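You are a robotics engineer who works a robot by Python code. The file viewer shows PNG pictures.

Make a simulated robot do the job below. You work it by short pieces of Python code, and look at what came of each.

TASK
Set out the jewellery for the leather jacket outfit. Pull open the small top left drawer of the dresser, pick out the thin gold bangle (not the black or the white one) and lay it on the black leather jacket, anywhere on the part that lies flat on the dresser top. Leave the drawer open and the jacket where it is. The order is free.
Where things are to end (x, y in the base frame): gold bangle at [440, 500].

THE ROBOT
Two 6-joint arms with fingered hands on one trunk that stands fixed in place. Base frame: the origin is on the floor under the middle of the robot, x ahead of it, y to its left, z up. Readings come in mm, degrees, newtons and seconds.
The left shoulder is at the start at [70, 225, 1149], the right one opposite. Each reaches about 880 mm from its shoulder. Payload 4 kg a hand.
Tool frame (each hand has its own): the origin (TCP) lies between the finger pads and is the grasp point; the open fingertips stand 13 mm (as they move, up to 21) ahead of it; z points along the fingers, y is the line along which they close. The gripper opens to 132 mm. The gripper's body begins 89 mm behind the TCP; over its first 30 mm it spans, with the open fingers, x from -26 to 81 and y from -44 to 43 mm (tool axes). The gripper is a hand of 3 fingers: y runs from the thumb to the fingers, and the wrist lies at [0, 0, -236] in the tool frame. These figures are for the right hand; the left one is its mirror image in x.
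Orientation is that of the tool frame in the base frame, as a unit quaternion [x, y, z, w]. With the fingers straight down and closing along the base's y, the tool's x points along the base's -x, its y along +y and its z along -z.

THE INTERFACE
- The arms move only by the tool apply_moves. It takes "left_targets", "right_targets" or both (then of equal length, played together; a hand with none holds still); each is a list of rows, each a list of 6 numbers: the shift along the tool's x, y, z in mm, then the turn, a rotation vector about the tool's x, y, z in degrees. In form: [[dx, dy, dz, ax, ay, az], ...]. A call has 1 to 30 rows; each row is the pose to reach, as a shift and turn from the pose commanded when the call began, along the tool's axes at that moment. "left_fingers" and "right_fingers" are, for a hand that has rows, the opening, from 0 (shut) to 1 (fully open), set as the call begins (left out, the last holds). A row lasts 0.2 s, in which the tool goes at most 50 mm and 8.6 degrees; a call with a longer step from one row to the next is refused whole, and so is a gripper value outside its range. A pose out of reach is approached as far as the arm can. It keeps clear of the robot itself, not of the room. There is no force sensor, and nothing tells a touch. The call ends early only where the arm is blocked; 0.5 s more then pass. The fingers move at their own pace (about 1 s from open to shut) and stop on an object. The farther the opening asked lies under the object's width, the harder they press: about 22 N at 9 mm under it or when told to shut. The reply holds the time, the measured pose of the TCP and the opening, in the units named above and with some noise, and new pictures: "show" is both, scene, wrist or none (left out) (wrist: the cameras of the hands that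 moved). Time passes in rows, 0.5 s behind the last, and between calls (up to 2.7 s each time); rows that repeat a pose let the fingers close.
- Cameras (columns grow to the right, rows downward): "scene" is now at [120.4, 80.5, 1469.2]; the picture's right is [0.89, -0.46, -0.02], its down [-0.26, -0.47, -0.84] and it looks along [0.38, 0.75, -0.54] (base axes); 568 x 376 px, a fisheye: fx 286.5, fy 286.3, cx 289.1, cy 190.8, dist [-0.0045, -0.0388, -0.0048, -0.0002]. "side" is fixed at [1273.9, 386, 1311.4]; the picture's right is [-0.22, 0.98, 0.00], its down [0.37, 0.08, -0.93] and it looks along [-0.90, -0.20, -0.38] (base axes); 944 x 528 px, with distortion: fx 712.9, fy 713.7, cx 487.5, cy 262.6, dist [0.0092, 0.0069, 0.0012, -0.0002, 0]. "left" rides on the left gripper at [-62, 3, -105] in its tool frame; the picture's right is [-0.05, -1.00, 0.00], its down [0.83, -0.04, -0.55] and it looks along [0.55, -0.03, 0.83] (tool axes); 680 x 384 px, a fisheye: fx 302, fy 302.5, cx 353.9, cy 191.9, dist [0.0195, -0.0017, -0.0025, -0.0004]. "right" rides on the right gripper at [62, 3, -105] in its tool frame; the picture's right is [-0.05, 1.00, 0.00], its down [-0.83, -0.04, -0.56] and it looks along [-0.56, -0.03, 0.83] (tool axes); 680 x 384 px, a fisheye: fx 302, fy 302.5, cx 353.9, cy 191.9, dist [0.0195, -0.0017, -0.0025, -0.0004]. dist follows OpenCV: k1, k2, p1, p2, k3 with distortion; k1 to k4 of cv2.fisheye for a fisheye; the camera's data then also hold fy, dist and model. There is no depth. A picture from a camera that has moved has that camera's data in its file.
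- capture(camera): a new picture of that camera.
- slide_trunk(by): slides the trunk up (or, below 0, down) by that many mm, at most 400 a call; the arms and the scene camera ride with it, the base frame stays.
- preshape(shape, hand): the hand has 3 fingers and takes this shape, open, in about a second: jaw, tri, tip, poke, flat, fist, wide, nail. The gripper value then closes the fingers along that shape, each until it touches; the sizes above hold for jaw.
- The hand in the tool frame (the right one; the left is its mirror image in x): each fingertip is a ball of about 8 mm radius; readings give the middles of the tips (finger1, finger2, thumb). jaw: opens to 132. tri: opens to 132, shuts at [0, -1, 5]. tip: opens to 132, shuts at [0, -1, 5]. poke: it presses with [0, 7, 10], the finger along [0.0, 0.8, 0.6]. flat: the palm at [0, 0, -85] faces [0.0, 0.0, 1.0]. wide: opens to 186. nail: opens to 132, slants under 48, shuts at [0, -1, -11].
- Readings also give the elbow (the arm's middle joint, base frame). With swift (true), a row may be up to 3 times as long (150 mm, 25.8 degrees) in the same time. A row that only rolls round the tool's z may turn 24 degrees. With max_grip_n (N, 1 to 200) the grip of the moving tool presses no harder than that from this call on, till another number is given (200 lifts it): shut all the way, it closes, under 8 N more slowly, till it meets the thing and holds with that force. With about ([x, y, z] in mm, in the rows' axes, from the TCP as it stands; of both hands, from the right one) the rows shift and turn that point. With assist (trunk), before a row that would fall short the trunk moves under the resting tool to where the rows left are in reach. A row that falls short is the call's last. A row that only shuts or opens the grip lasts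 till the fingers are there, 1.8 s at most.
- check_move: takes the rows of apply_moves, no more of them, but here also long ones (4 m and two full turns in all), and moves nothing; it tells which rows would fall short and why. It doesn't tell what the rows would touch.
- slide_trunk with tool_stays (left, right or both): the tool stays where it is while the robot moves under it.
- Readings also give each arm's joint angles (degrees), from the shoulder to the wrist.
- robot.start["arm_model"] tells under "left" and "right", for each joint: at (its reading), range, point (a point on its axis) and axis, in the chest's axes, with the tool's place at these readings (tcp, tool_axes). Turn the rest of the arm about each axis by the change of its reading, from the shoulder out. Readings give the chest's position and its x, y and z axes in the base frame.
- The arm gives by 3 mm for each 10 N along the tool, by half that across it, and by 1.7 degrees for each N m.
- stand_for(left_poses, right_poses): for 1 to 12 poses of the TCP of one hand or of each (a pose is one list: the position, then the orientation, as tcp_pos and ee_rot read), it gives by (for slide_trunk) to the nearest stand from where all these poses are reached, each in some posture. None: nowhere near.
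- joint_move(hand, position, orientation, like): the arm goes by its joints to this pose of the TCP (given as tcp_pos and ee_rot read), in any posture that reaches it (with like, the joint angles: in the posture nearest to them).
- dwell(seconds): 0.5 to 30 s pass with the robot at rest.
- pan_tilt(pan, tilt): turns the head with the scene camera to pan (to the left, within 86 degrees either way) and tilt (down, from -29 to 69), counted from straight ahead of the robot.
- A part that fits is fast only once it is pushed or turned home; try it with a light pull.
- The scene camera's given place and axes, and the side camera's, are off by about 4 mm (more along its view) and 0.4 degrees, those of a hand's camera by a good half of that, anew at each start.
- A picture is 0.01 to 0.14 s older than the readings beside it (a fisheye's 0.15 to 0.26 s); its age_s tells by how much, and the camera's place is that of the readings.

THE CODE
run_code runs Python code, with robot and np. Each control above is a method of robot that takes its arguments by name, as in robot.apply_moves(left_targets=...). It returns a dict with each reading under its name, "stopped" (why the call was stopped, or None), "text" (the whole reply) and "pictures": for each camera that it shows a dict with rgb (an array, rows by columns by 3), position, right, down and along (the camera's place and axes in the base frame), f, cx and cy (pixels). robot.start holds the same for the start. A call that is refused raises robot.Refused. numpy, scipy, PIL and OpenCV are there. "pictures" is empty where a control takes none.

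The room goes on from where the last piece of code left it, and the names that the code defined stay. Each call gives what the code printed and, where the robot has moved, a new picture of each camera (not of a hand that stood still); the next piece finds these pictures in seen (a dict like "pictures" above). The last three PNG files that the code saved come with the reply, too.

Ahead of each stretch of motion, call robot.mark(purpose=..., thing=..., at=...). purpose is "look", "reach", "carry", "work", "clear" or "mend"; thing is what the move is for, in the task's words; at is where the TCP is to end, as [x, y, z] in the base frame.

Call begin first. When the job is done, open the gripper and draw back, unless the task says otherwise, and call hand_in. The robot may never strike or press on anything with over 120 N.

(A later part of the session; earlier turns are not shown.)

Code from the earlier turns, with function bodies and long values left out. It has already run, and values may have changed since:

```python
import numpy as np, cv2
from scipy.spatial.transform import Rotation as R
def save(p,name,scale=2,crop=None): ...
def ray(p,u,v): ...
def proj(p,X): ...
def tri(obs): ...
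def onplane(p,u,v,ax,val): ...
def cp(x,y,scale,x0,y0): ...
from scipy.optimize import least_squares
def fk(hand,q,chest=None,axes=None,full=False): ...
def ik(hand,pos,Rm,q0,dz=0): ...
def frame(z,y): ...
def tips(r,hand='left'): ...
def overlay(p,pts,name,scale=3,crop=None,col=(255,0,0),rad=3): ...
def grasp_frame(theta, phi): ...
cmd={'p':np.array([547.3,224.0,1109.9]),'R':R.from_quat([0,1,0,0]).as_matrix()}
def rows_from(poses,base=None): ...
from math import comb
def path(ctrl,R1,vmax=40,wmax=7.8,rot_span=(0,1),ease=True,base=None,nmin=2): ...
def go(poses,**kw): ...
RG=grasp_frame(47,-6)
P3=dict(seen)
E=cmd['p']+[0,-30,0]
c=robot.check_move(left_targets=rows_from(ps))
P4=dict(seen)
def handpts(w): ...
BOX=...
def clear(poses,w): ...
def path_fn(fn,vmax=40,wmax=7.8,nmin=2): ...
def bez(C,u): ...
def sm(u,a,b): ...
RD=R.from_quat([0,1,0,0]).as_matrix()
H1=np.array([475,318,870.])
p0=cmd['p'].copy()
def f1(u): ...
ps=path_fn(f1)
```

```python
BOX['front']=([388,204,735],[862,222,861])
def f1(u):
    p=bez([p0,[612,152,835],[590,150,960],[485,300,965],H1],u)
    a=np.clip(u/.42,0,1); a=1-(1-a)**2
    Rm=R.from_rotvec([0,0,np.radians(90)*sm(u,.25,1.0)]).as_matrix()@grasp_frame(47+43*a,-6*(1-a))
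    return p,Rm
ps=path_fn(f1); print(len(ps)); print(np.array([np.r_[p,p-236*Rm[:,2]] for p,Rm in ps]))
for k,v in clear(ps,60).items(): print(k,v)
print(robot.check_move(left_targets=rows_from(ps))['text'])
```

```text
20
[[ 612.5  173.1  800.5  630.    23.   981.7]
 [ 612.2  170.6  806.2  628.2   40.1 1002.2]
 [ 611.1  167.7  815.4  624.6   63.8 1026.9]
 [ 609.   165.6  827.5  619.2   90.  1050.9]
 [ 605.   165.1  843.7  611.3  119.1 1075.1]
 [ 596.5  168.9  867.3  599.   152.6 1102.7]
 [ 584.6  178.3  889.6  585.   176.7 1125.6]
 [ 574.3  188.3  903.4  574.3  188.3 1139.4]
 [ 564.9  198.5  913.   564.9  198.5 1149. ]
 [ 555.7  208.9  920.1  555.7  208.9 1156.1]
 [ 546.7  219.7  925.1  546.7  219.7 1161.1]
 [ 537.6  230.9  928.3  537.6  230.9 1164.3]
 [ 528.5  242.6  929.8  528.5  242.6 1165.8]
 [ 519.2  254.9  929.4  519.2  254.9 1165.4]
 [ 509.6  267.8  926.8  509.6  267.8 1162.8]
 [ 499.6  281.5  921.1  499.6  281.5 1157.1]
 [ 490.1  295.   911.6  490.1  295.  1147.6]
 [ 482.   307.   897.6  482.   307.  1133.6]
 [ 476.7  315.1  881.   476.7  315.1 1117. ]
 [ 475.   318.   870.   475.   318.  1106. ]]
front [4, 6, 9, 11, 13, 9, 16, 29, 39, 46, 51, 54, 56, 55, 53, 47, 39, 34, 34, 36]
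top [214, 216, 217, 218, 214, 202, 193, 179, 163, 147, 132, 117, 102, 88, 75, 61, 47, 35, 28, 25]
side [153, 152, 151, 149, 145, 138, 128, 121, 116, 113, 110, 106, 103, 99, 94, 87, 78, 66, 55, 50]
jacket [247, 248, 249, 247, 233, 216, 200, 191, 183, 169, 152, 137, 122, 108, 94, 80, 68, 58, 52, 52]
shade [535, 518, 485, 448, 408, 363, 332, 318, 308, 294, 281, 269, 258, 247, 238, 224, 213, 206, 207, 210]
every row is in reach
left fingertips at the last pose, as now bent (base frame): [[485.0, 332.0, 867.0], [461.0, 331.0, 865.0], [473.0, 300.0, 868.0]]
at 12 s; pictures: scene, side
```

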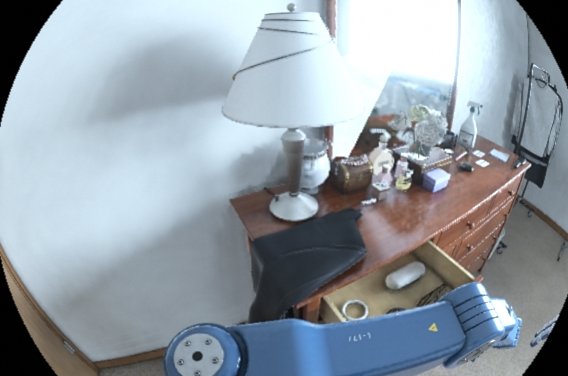

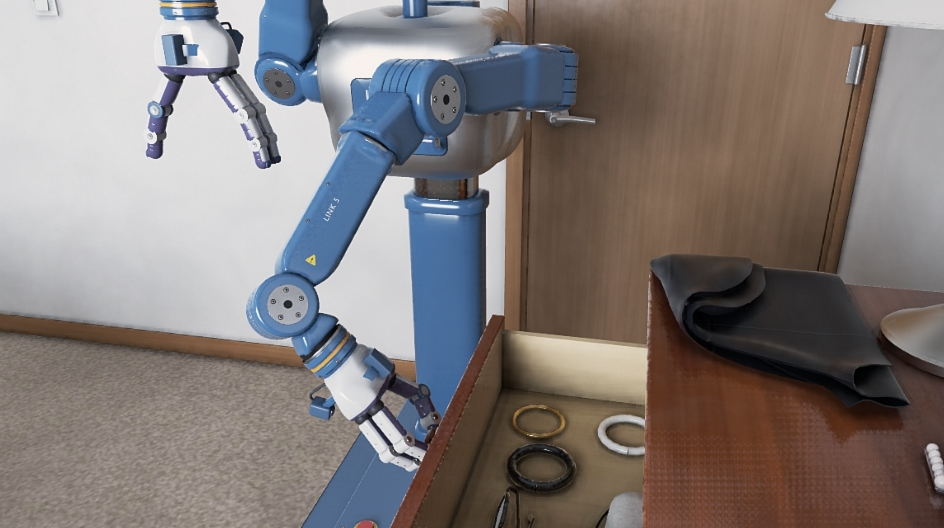

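```python
def f1(u):
    p=bez([p0,[612,143,835],[590,142,960],[485,300,965],H1],u)
    a=np.clip(u/.42,0,1); a=1-(1-a)**2
    Rm=R.from_rotvec([0,0,np.radians(90)*sm(u,.27,1.0)]).as_matrix()@grasp_frame(47+43*a,-6*(1-a))
    return p,Rm
ps=path_fn(f1); print(len(ps),clear(ps,60)['front'])
c=robot.check_move(left_targets=rows_from(ps)); print(c['text'])
if 'short' not in c['text']:
    robot.mark(purpose='clear',thing='knob of the small top left drawer',at=list(map(float,cmd['p'])))
    r=robot.preshape(shape='nail',hand='left'); print(r['text'])
```

```text
20 [5, 8, 12, 16, 18, 15, 18, 32, 41, 47, 52, 55, 56, 55, 52, 47, 38, 33, 34, 36]
every row is in reach
left fingertips at the last pose, as now bent (base frame): [[485.0, 332.0, 867.0], [461.0, 331.0, 865.0], [473.0, 300.0, 868.0]]
t: 12.7
left_tcp_pos: [611.5, 176.3, 799.6]
left_ee_rot: [0.668, 0.645, 0.222, -0.297]
left_finger_gap: 131.2
left_shape: nail
left_fingertips: [[-12.0, 65.8, 7.6], [12.6, 69.5, 7.2], [0.0, -70.9, 6.0]]
left_joint angles: [99.7, -22.6, 0.0, 50.2, -35.3, -74.9, 37.5]
left_elbow: [368.5, 100.7, 1167.9]
right_tcp_pos: [532.5, -109.6, 1109.7]
right_ee_rot: [0.005, 1.0, 0.0, 0.0]
right_finger_gap: 131.8
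right_shape: jaw
right_fingertips: [[11.7, 74.3, 4.9], [-11.3, 74.3, 4.9], [0.7, -74.5, 4.0]]
right_joint angles: [161.3, -18.8, 0.0, 89.2, 18.7, -70.9, -89.2]
right_elbow: [197.7, -119.6, 1428.2]
trunk travel left (down, up): [-682.0, 158.0]
chest position: [22.6, 0.1, 1148.7]
chest axes: [[0.9998, 0.0, -0.0197], [0.0, 1.0, -0.0007], [0.0197, 0.0007, 0.9998]]
head pan, tilt: [62.6, 32.0]
at 13 s; pictures: scene, left, side
```

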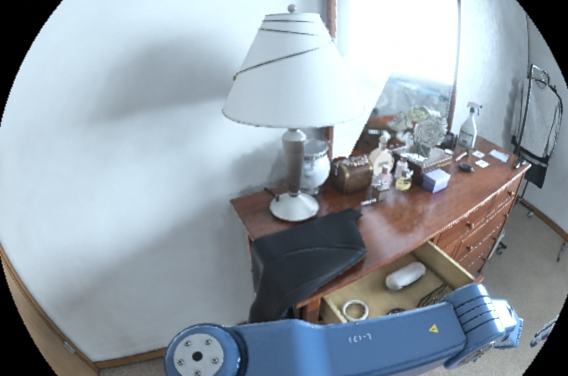

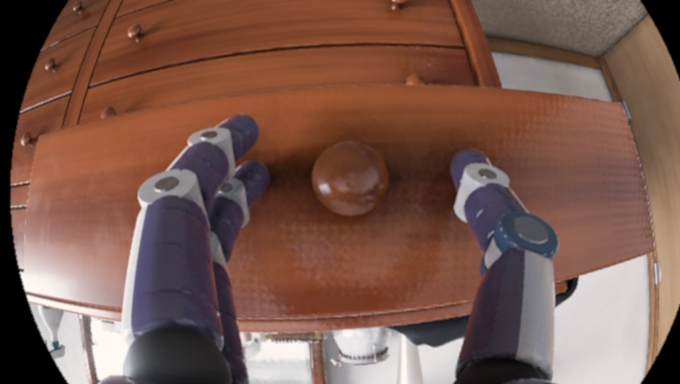

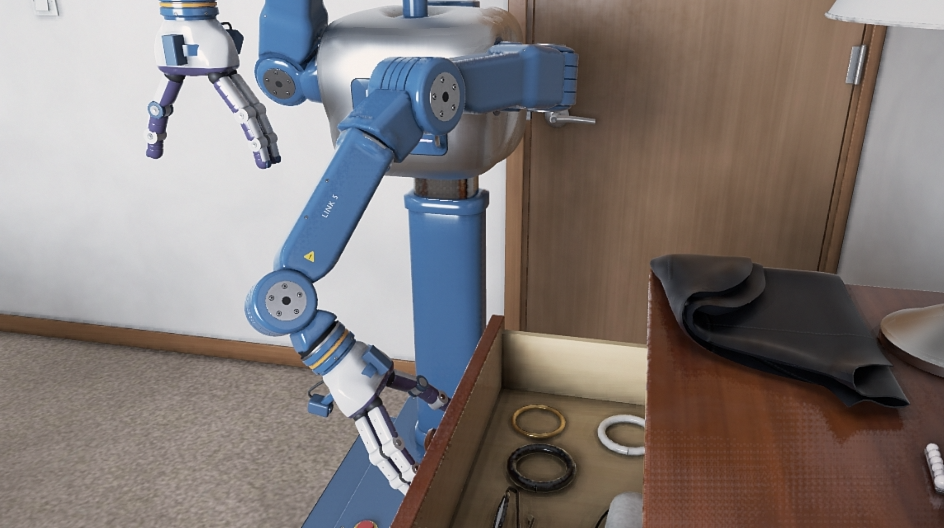

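```python
c=robot.check_move(left_targets=rows_from(ps)); print(c['text'])
if 'short' not in c['text']:
    robot.mark(purpose='reach',thing='thin gold bangle',at=[475.,318.,750.])
    r=go(ps,left_fingers=0.4)
```

```text
every row is in reach
left fingertips at the last pose, as now bent (base frame): [[485.0, 385.0, 863.0], [461.0, 388.0, 864.0], [473.0, 248.0, 865.0]]
stopped None t 17.3 tcp [472.4, 320.3, 871.5] err [-2.6  2.3  1.5] [0.  0.1 0. ] gap 52.7 tips [[-11.2, 34.2, -7.0], [12.1, 33.7, -8.3], [0.2, -35.7, -8.6]] q [144.8, 26.1, 0.0, 114.7, -40.7, -32.9, 109.7]
at 17 s; pictures: scene, left, side
```

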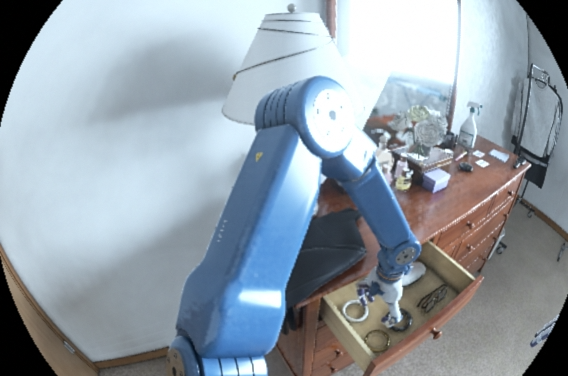

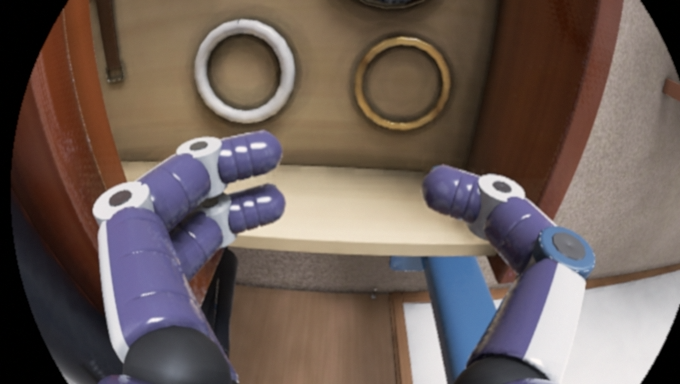

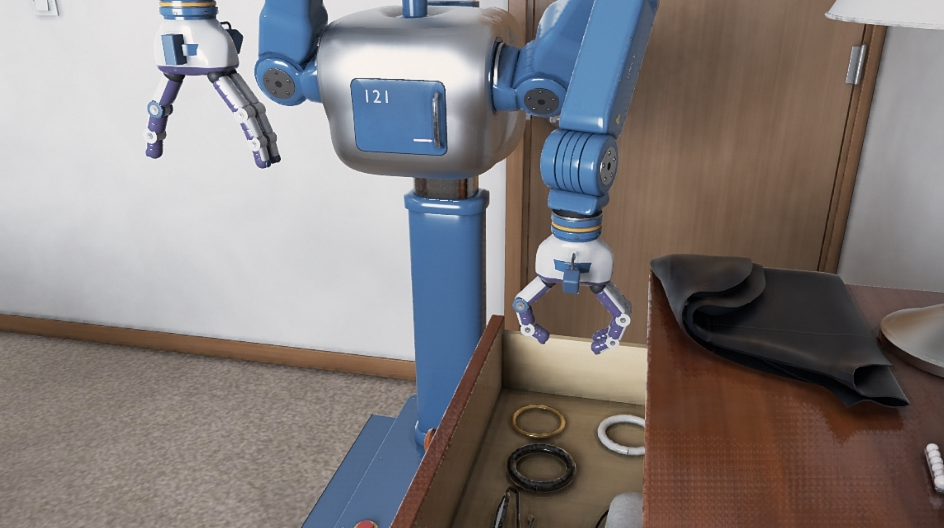

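```python
P5=dict(seen); r5=r
save(P5['left'],'a.png',8,(340,25,470,145))
def ring_pts(p,c,rmin,rmax,asp=1.0,thr=None):
    im=np.asarray(p['rgb']).astype(np.float32); g=im[...,0]-im[...,2]
    out=[]
    for a in np.radians(np.arange(0,360,10)):
        rr=np.arange(rmin,rmax,.2); u=(c[0]+rr*np.cos(a)).astype(np.float32); v=(c[1]+rr*np.sin(a)*asp).astype(np.float32)
        s=cv2.remap(g,u[None],v[None],cv2.INTER_LINEAR)[0]; b=np.median(s); w=np.maximum(0,s-(b+s.max())/2)
        if s.max()-b<15: continue
        m=(w*rr).sum()/w.sum(); out.append([c[0]+m*np.cos(a),c[1]+m*np.sin(a)*asp,(w>0).sum()*.2])
    return np.array(out)
A=ring_pts(P5['left'],(402,83),30,58); B=ring_pts(P5['side'],(539,421.5),15,33,0.62)
print(len(A),len(B),np.median(A[:,2]))
def circ(p,pts,z,off=(0,0)):
    X=np.array([(lambda o,w:o+(z-o[2])/w[2]*w)(*ray(p,u+off[0],v+off[1])) for u,v,_ in pts])[:,:2]
    s=least_squares(lambda k:np.linalg.norm(X-k[:2],axis=1)-k[2],[*X.mean(0),33],loss='soft_l1');return s.x,np.abs(s.fun).mean().round(2)
for z in (745,750,755,760): print(z,circ(P5['left'],A,z),circ(P5['side'],B,z,(5.5,1.5)))
overlay(P5['side'],tips(r5),'b.png',8,(500,270,650,380))
print(tips(r5),P5['left']['position'])
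save(P5['scene'],'c.png',6,(270,200,490,376))
```

```text
36 35 5.800000000000001
745 (array([480.2, 283.4,  34.8]), np.float64(0.16)) (array([464.3, 282.3,  33.5]), np.float64(0.31))
750 (array([481.3, 284.3,  34.1]), np.float64(0.16)) (array([471.4, 283.2,  33.2]), np.float64(0.31))
755 (array([482.5, 285.2,  33.3]), np.float64(0.16)) (array([478.6, 284.1,  32.9]), np.float64(0.31))
760 (array([483.7, 286.1,  32.6]), np.float64(0.15)) (array([485.7, 285. ,  32.6]), np.float64(0.3))
[[483.6 354.5 878.5]
 [460.3 354.  879.8]
 [472.2 284.6 880.1]] [533.8 324.  975.7]
at 17 s; pictures: a.png, b.png, c.png
```

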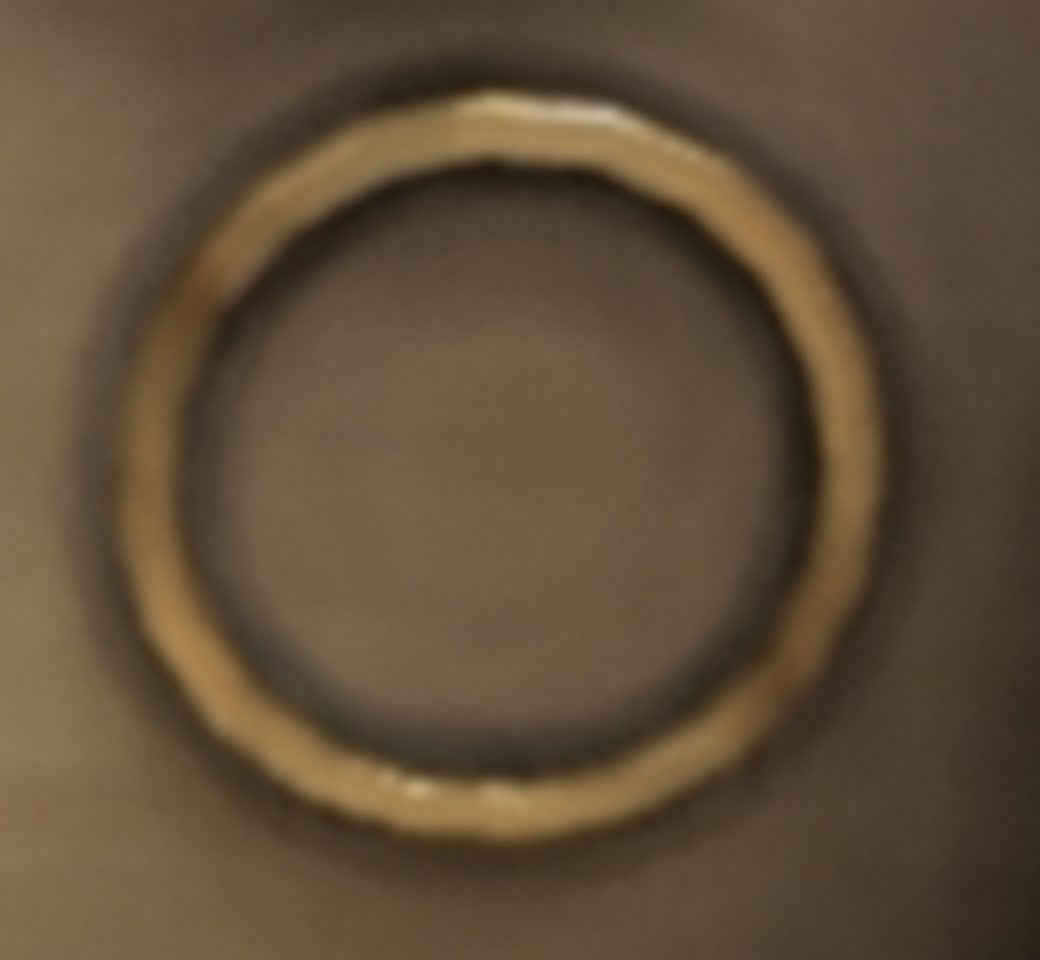

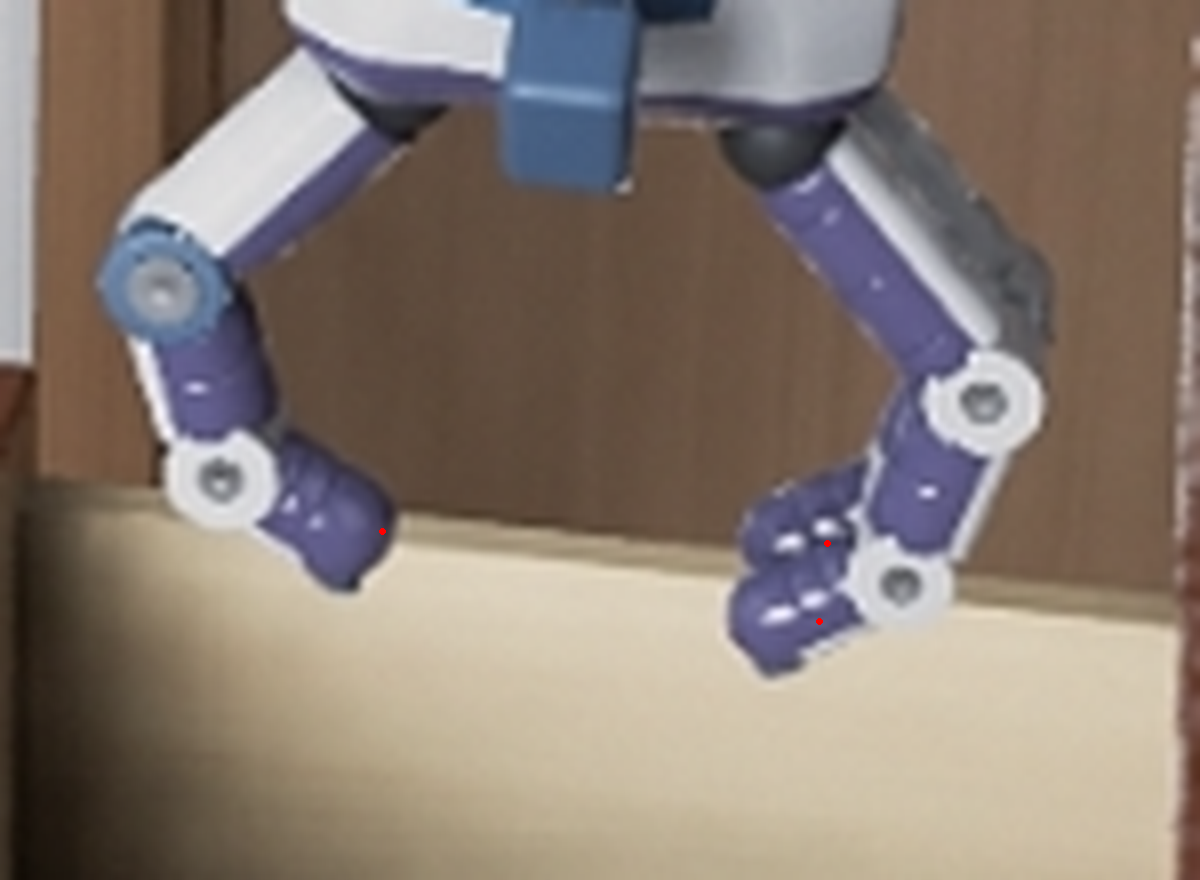

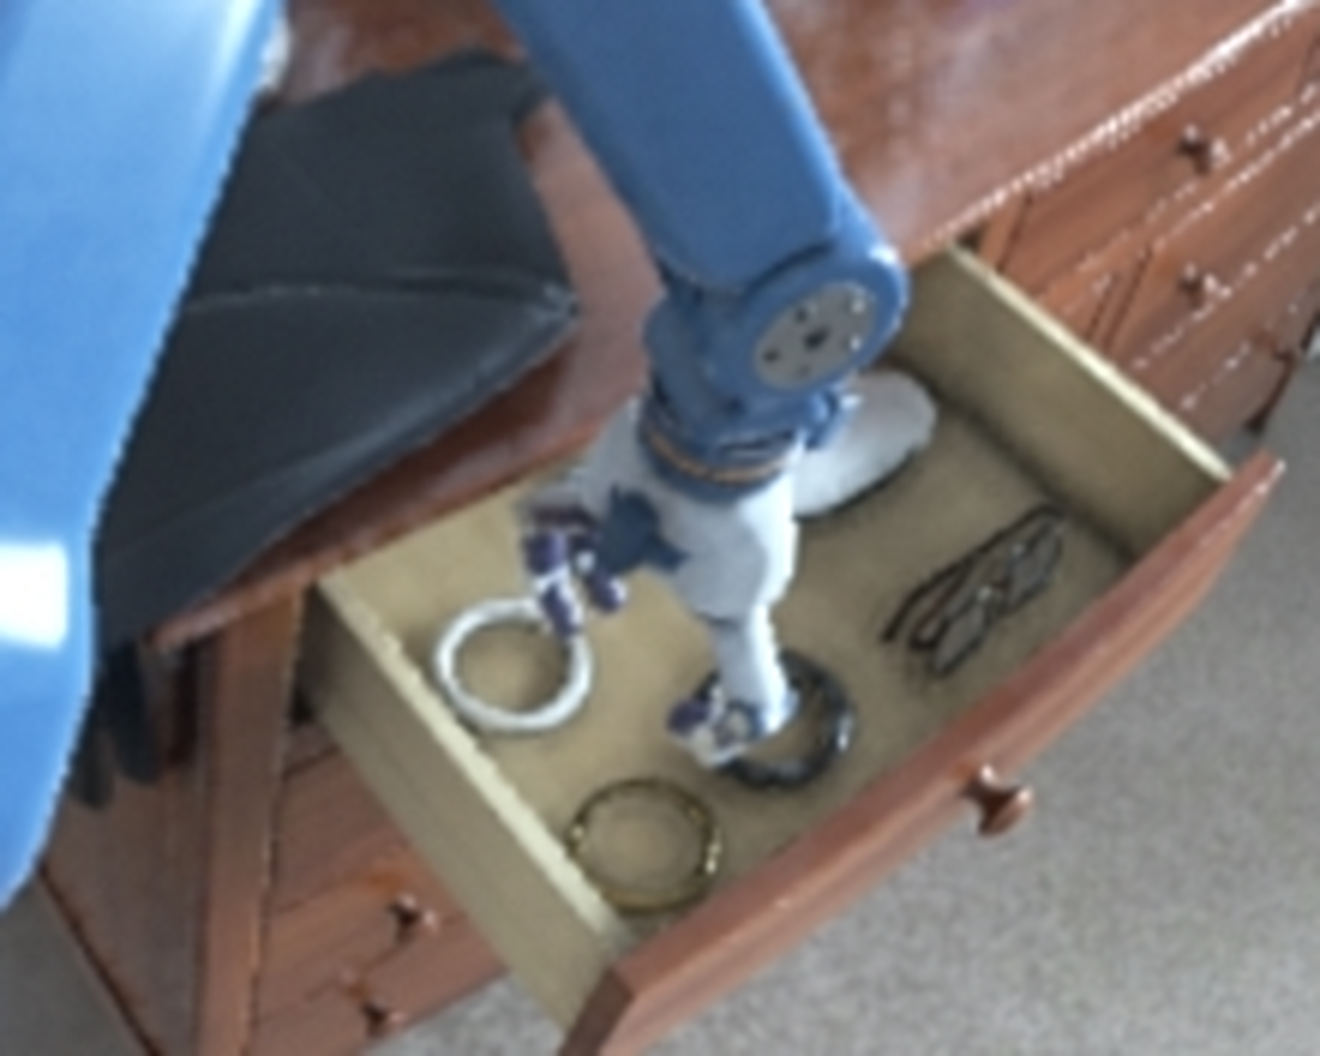

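```python
H2=np.array([485,316.5,780.])
ps=path([[485,316.5,830],H2],RD,vmax=25)
print(len(ps),clear(ps,40))
robot.mark(purpose='reach',thing='thin gold bangle',at=[483.,318.5,753.])
r=go(ps,left_fingers=0.14)
```

```text
5 {'front': [52, 42, 40, 40, 40], 'top': [34, 35, 37, 42, 46], 'side': [51, 55, 57, 57, 48], 'jacket': [58, 63, 67, 68, 68], 'shade': [219, 232, 247, 263, 271]}
stopped None t 18.8 tcp [481.1, 318.3, 781.1] err [-3.9  1.8  1.1] [-0.2  0.3 -0.1] gap 19.0 tips [[-11.6, 16.8, -10.8], [11.2, 17.0, -11.8], [-0.7, -19.5, -12.6]] q [128.4, 22.0, 0.0, 108.3, -38.0, -21.5, 108.2]
at 19 s; pictures: scene, left, side
```

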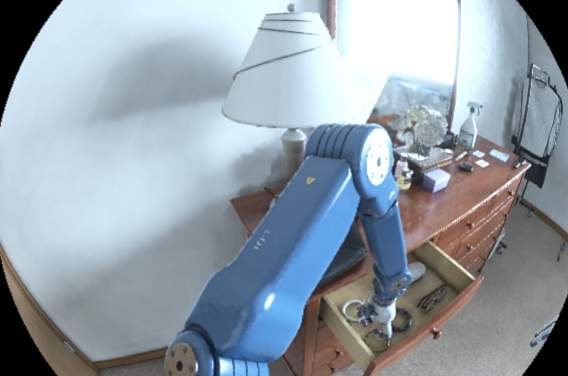

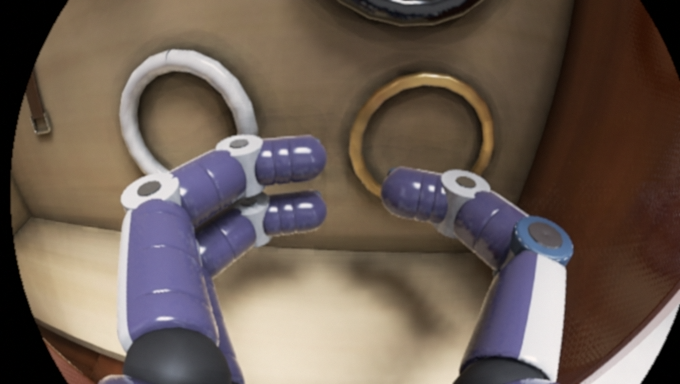

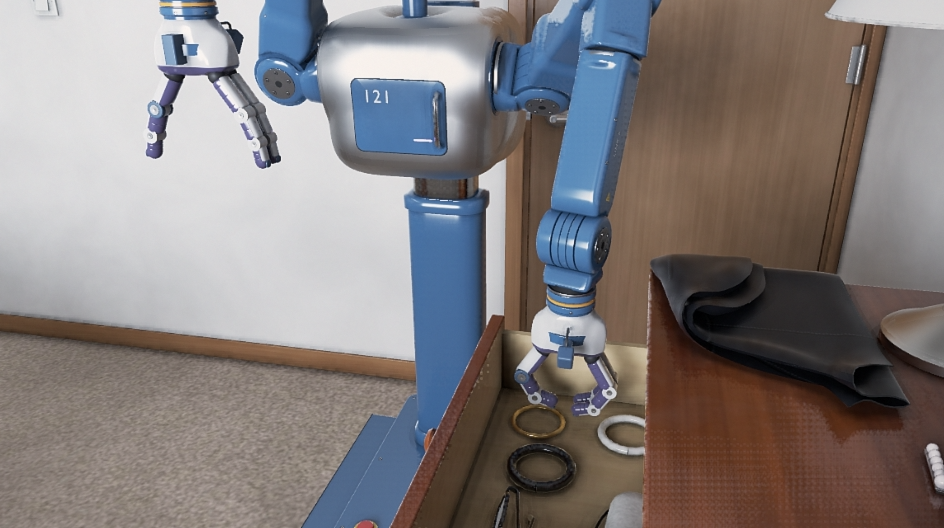

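```python
P6=dict(seen); r6=r
A2=ring_pts(P6['left'],(422,145),50,85)
A2=A2[A2[:,1]<168]
print(len(A2))
for z in (750,755,758,761,765): print(z,circ(P5['left'],A,z),circ(P6['left'],A2,z))
print(tips(r6),P6['left']['position'])
overlay(P6['side'],np.r_[tips(r6),[[483,318.5,758]]],'b.png',8,(500,340,650,460))
overlay(P6['left'],np.r_[tips(r6),[[483,318.5,758]]],'a.png',4,(220,50,520,260))
```

```text
22
750 (array([481.3, 284.3,  34.1]), np.float64(0.16)) (array([482.4, 283.1,  34.7]), np.float64(0.16))
755 (array([482.5, 285.2,  33.3]), np.float64(0.16)) (array([484.7, 284.6,  33.5]), np.float64(0.16))
758 (array([483.2, 285.7,  32.9]), np.float64(0.15)) (array([486. , 285.4,  32.7]), np.float64(0.15))
761 (array([483.9, 286.3,  32.4]), np.float64(0.15)) (array([487.4, 286.3,  31.9]), np.float64(0.15))
765 (array([484.8, 287. ,  31.8]), np.float64(0.15)) (array([489.3, 287.4,  30.9]), np.float64(0.14))
[[492.8 335.1 791.8]
 [470.  335.4 792.9]
 [481.8 298.8 793.8]] [544.5 321.9 885. ]
at 19 s; pictures: b.png, a.png
```

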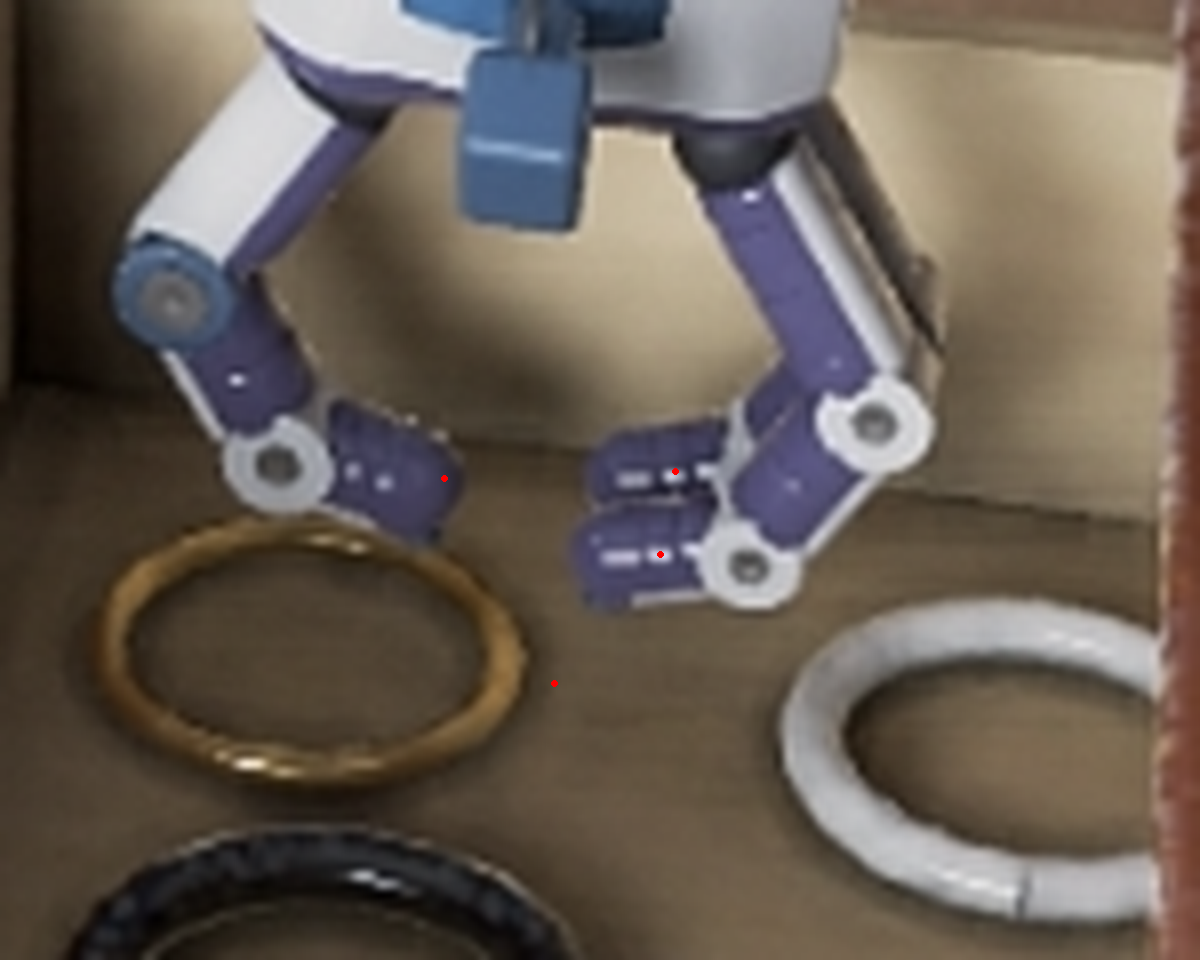

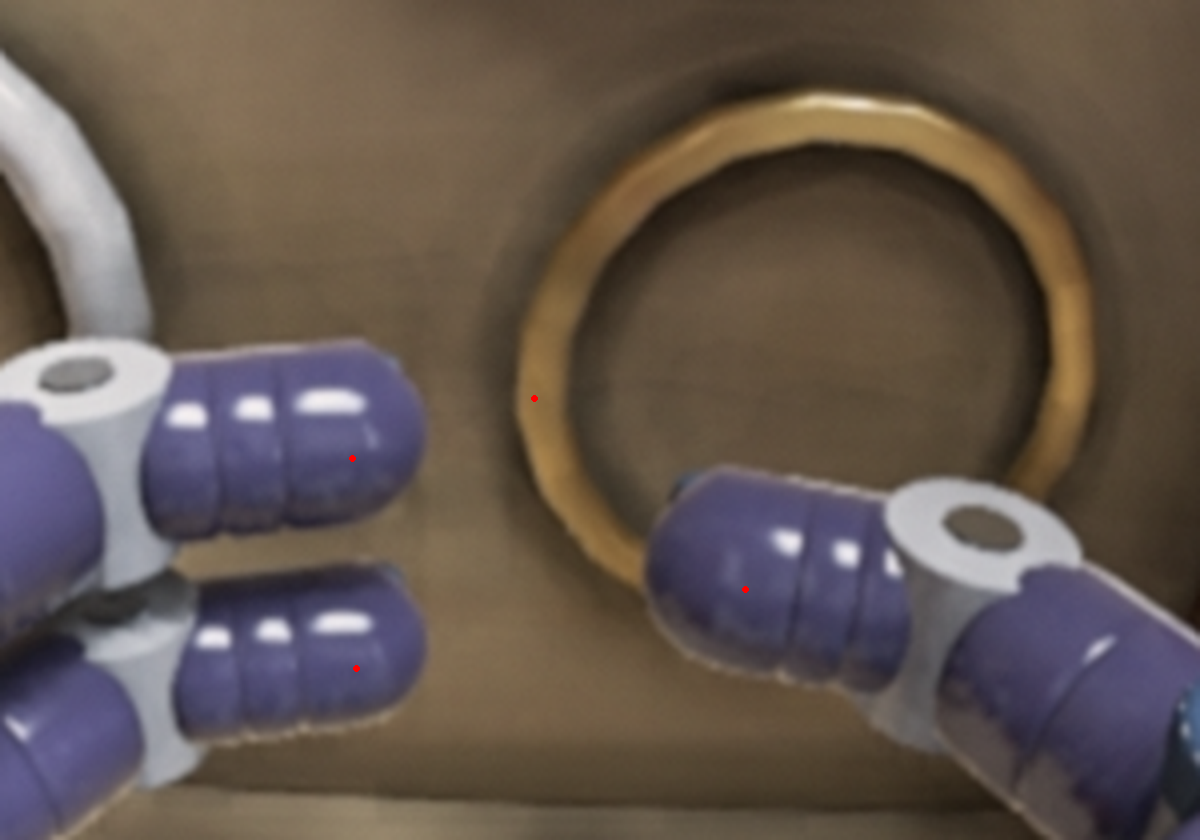

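```python
H3=np.array([486.3,315.7,750.0])
ps=path([[486.3,315.7,765],H3],RD,vmax=10)
print(len(ps))
r=go(ps,left_fingers=0.115)
P7=None
```

```text
4
stopped None t 20.1 tcp [484.4, 316.2, 752.4] err [-1.9  0.5  2.4] [-0.2  0.2 -0.1] gap 15.5 tips [[-11.2, 15.0, -10.5], [11.9, 15.6, -11.2], [-0.1, -15.9, -12.4]] q [123.3, 20.4, 0.0, 105.7, -35.5, -18.4, 106.7]
at 20 s; pictures: scene, left, side
```

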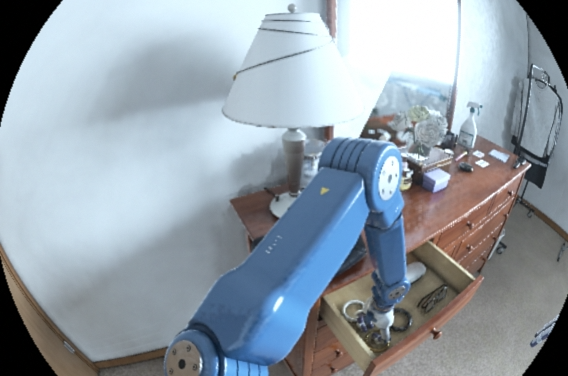

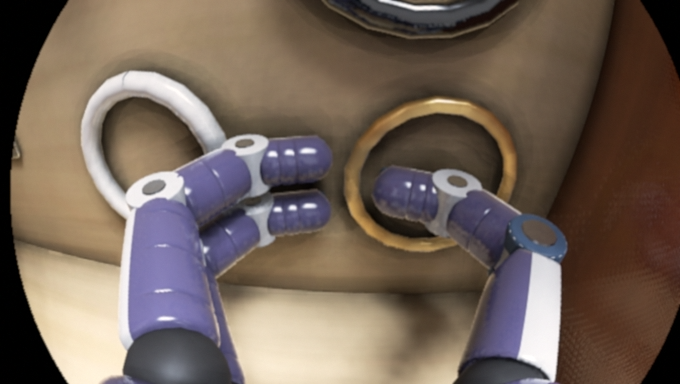

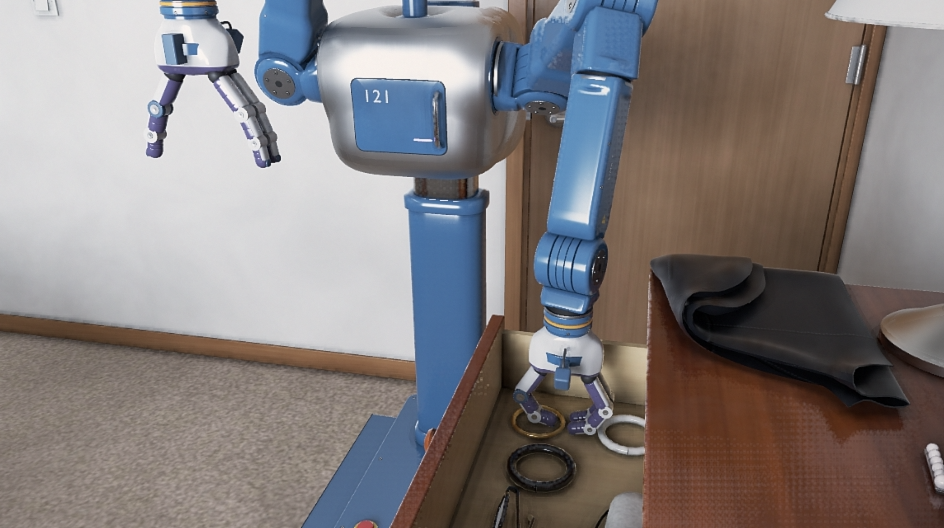

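```python
P7=dict(seen); r7=r
A3=ring_pts(P7['left'],(432,174),60,100)
A3=A3[(A3[:,1]<190)|(A3[:,0]<430)]
print(len(A3))
for z in (752,755,758,761): print(z,circ(P5['left'],A,z),circ(P6['left'],A2,z),circ(P7['left'],A3,z))
print(tips(r7),P7['left']['position'])
save(P7['side'],'b.png',8,(500,360,650,480))
save(P7['left'],'a.png',4,(220,80,540,270))
```

```text
28
752 (array([481.8, 284.7,  33.8]), np.float64(0.16)) (array([483.3, 283.7,  34.2]), np.float64(0.16)) (array([479.6, 282.8,  35.4]), np.float64(0.25))
755 (array([482.5, 285.2,  33.3]), np.float64(0.16)) (array([484.7, 284.6,  33.5]), np.float64(0.16)) (array([481.5, 283.9,  34.4]), np.float64(0.25))
758 (array([483.2, 285.7,  32.9]), np.float64(0.15)) (array([486. , 285.4,  32.7]), np.float64(0.15)) (array([483.4, 285. ,  33.4]), np.float64(0.24))
761 (array([483.9, 286.3,  32.4]), np.float64(0.15)) (array([487.4, 286.3,  31.9]), np.float64(0.15)) (array([485.2, 286.1,  32.4]), np.float64(0.23))
[[495.7 331.2 762.8]
 [472.6 331.9 763.6]
 [484.5 300.3 764.9]] [545.5 320.6 857.6]
at 20 s; pictures: b.png, a.png
```

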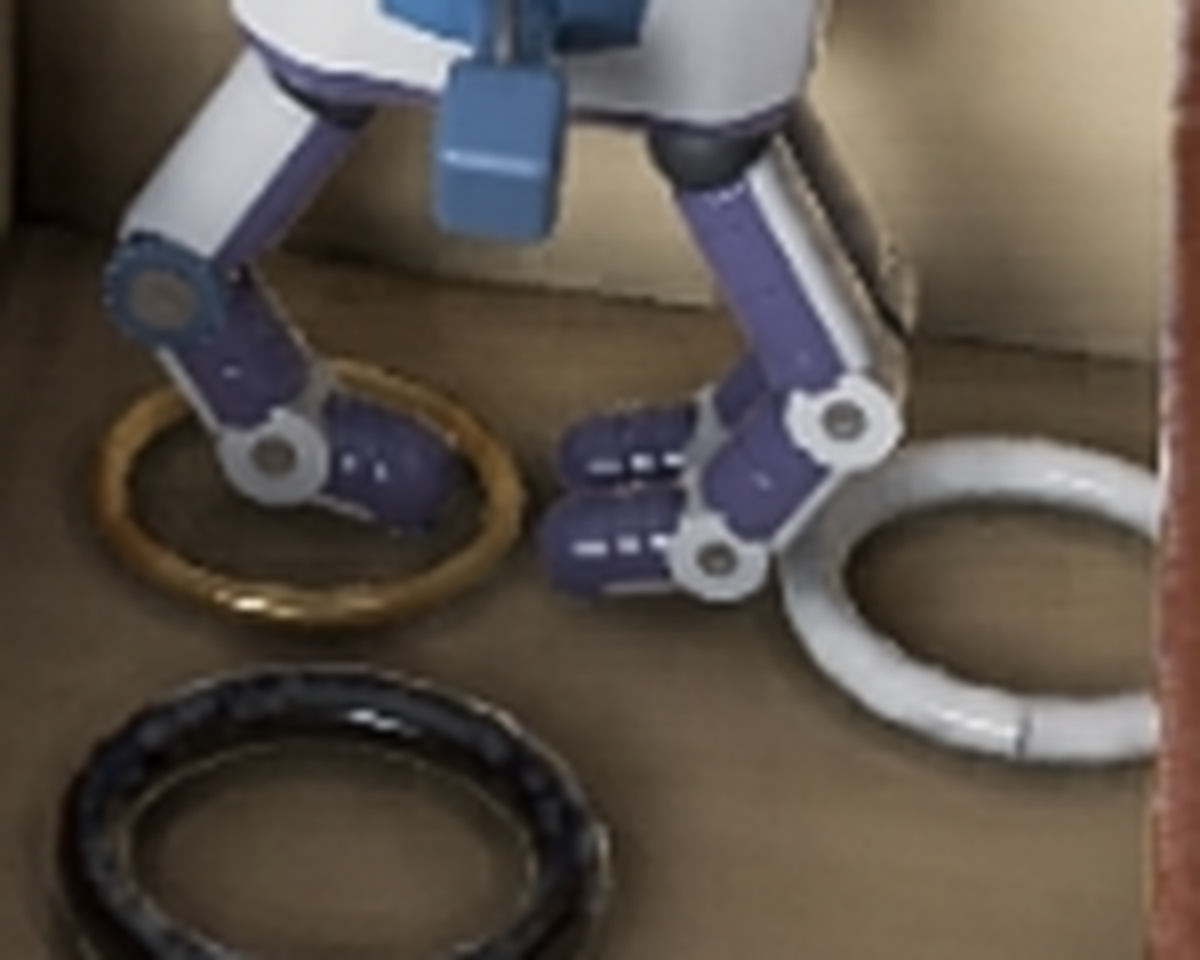

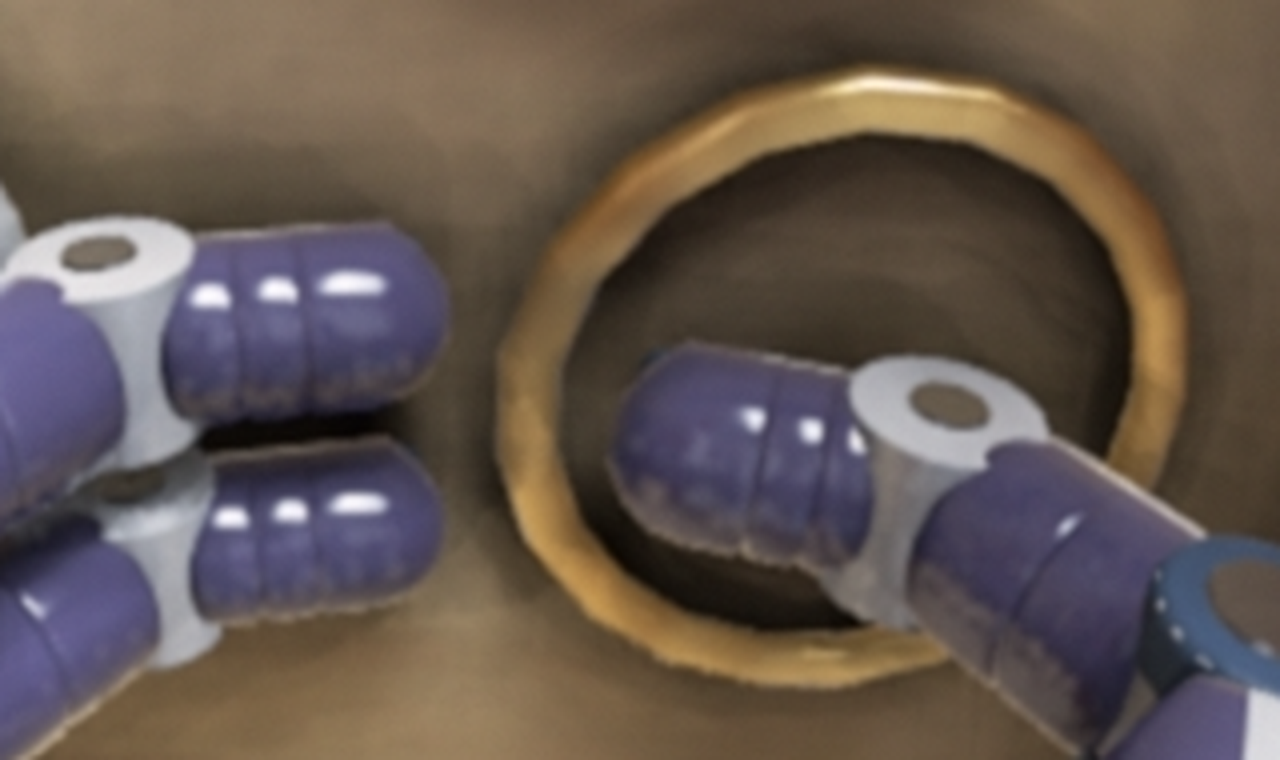

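```python
r=go([(cmd['p'].copy(),RD)],left_fingers=0.0,max_grip_n=5,show='wrist')
save(r['pictures']['left'],'a.png',4,(220,80,540,270))
```

```text
stopped None t 20.8 tcp [484.4, 316.1, 752.8] err [-1.9  0.4  2.8] [-0.2  0.2 -0.1] gap 3.0 tips [[-11.6, 9.3, -11.3], [12.7, 8.2, -10.8], [0.3, -11.2, -12.3]] q [123.4, 20.4, 0.0, 105.8, -35.6, -18.4, 106.8]
at 21 s; pictures: scene, left, side, a.png
```

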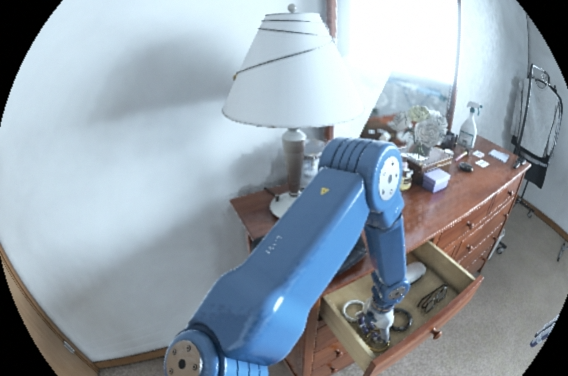

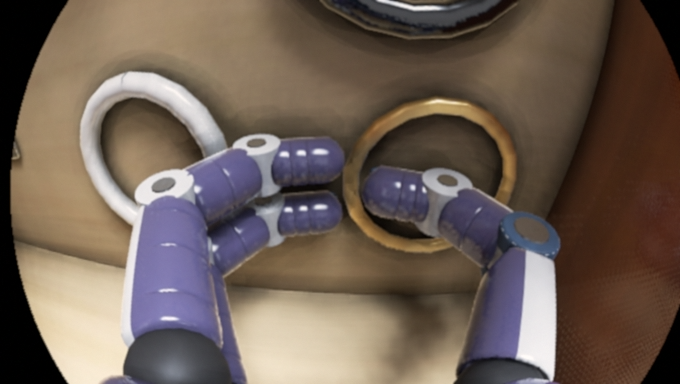

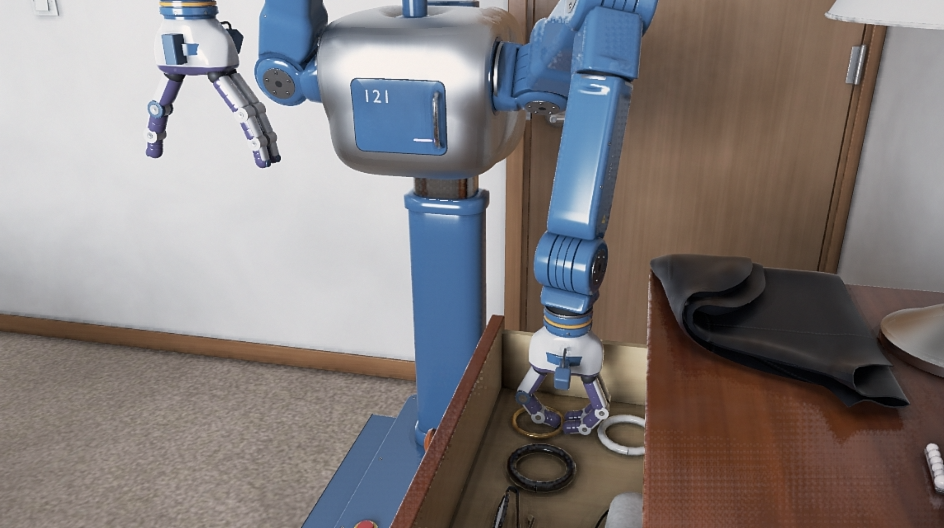

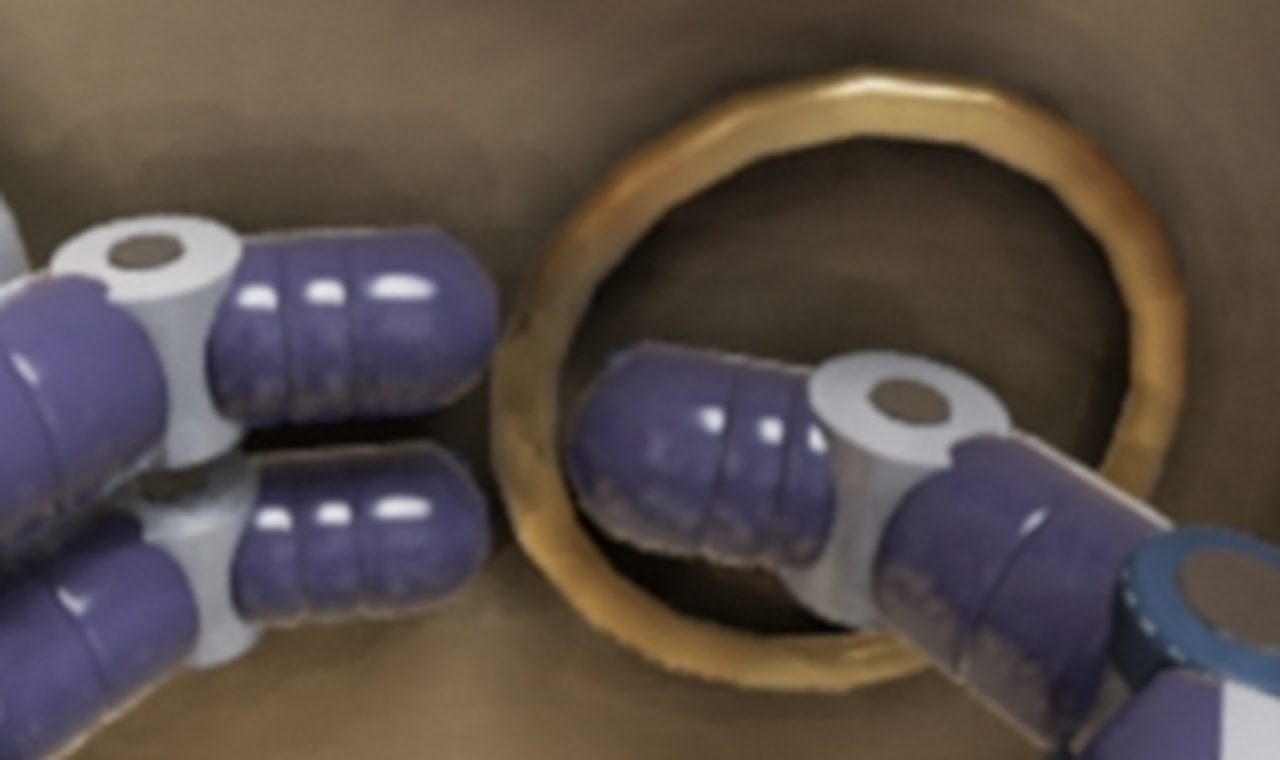

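```python
robot.mark(purpose='carry',thing='thin gold bangle',at=[440.,500.,955.])
p=cmd['p'].copy()
r=go([(p+[0,0,d],RD) for d in (0,8,16,24,32,40)],show='both')
save(r['pictures']['left'],'a.png',4,(220,60,560,290))
save(robot.capture(camera='side')['pictures']['side'],'b.png',8,(500,340,650,460))
```

```text
stopped None t 22.7 tcp [484.6, 314.8, 792.7] err [-1.7 -0.9  2.7] [-0.2  0.2 -0.1] gap 1.1 tips [[-12.1, 7.1, -10.4], [12.7, 8.2, -10.8], [0.3, -11.2, -12.3]] q [130.1, 21.5, 0.0, 108.9, -36.6, -22.5, 107.5]
at 23 s; pictures: scene, left, side, a.png, b.png
```

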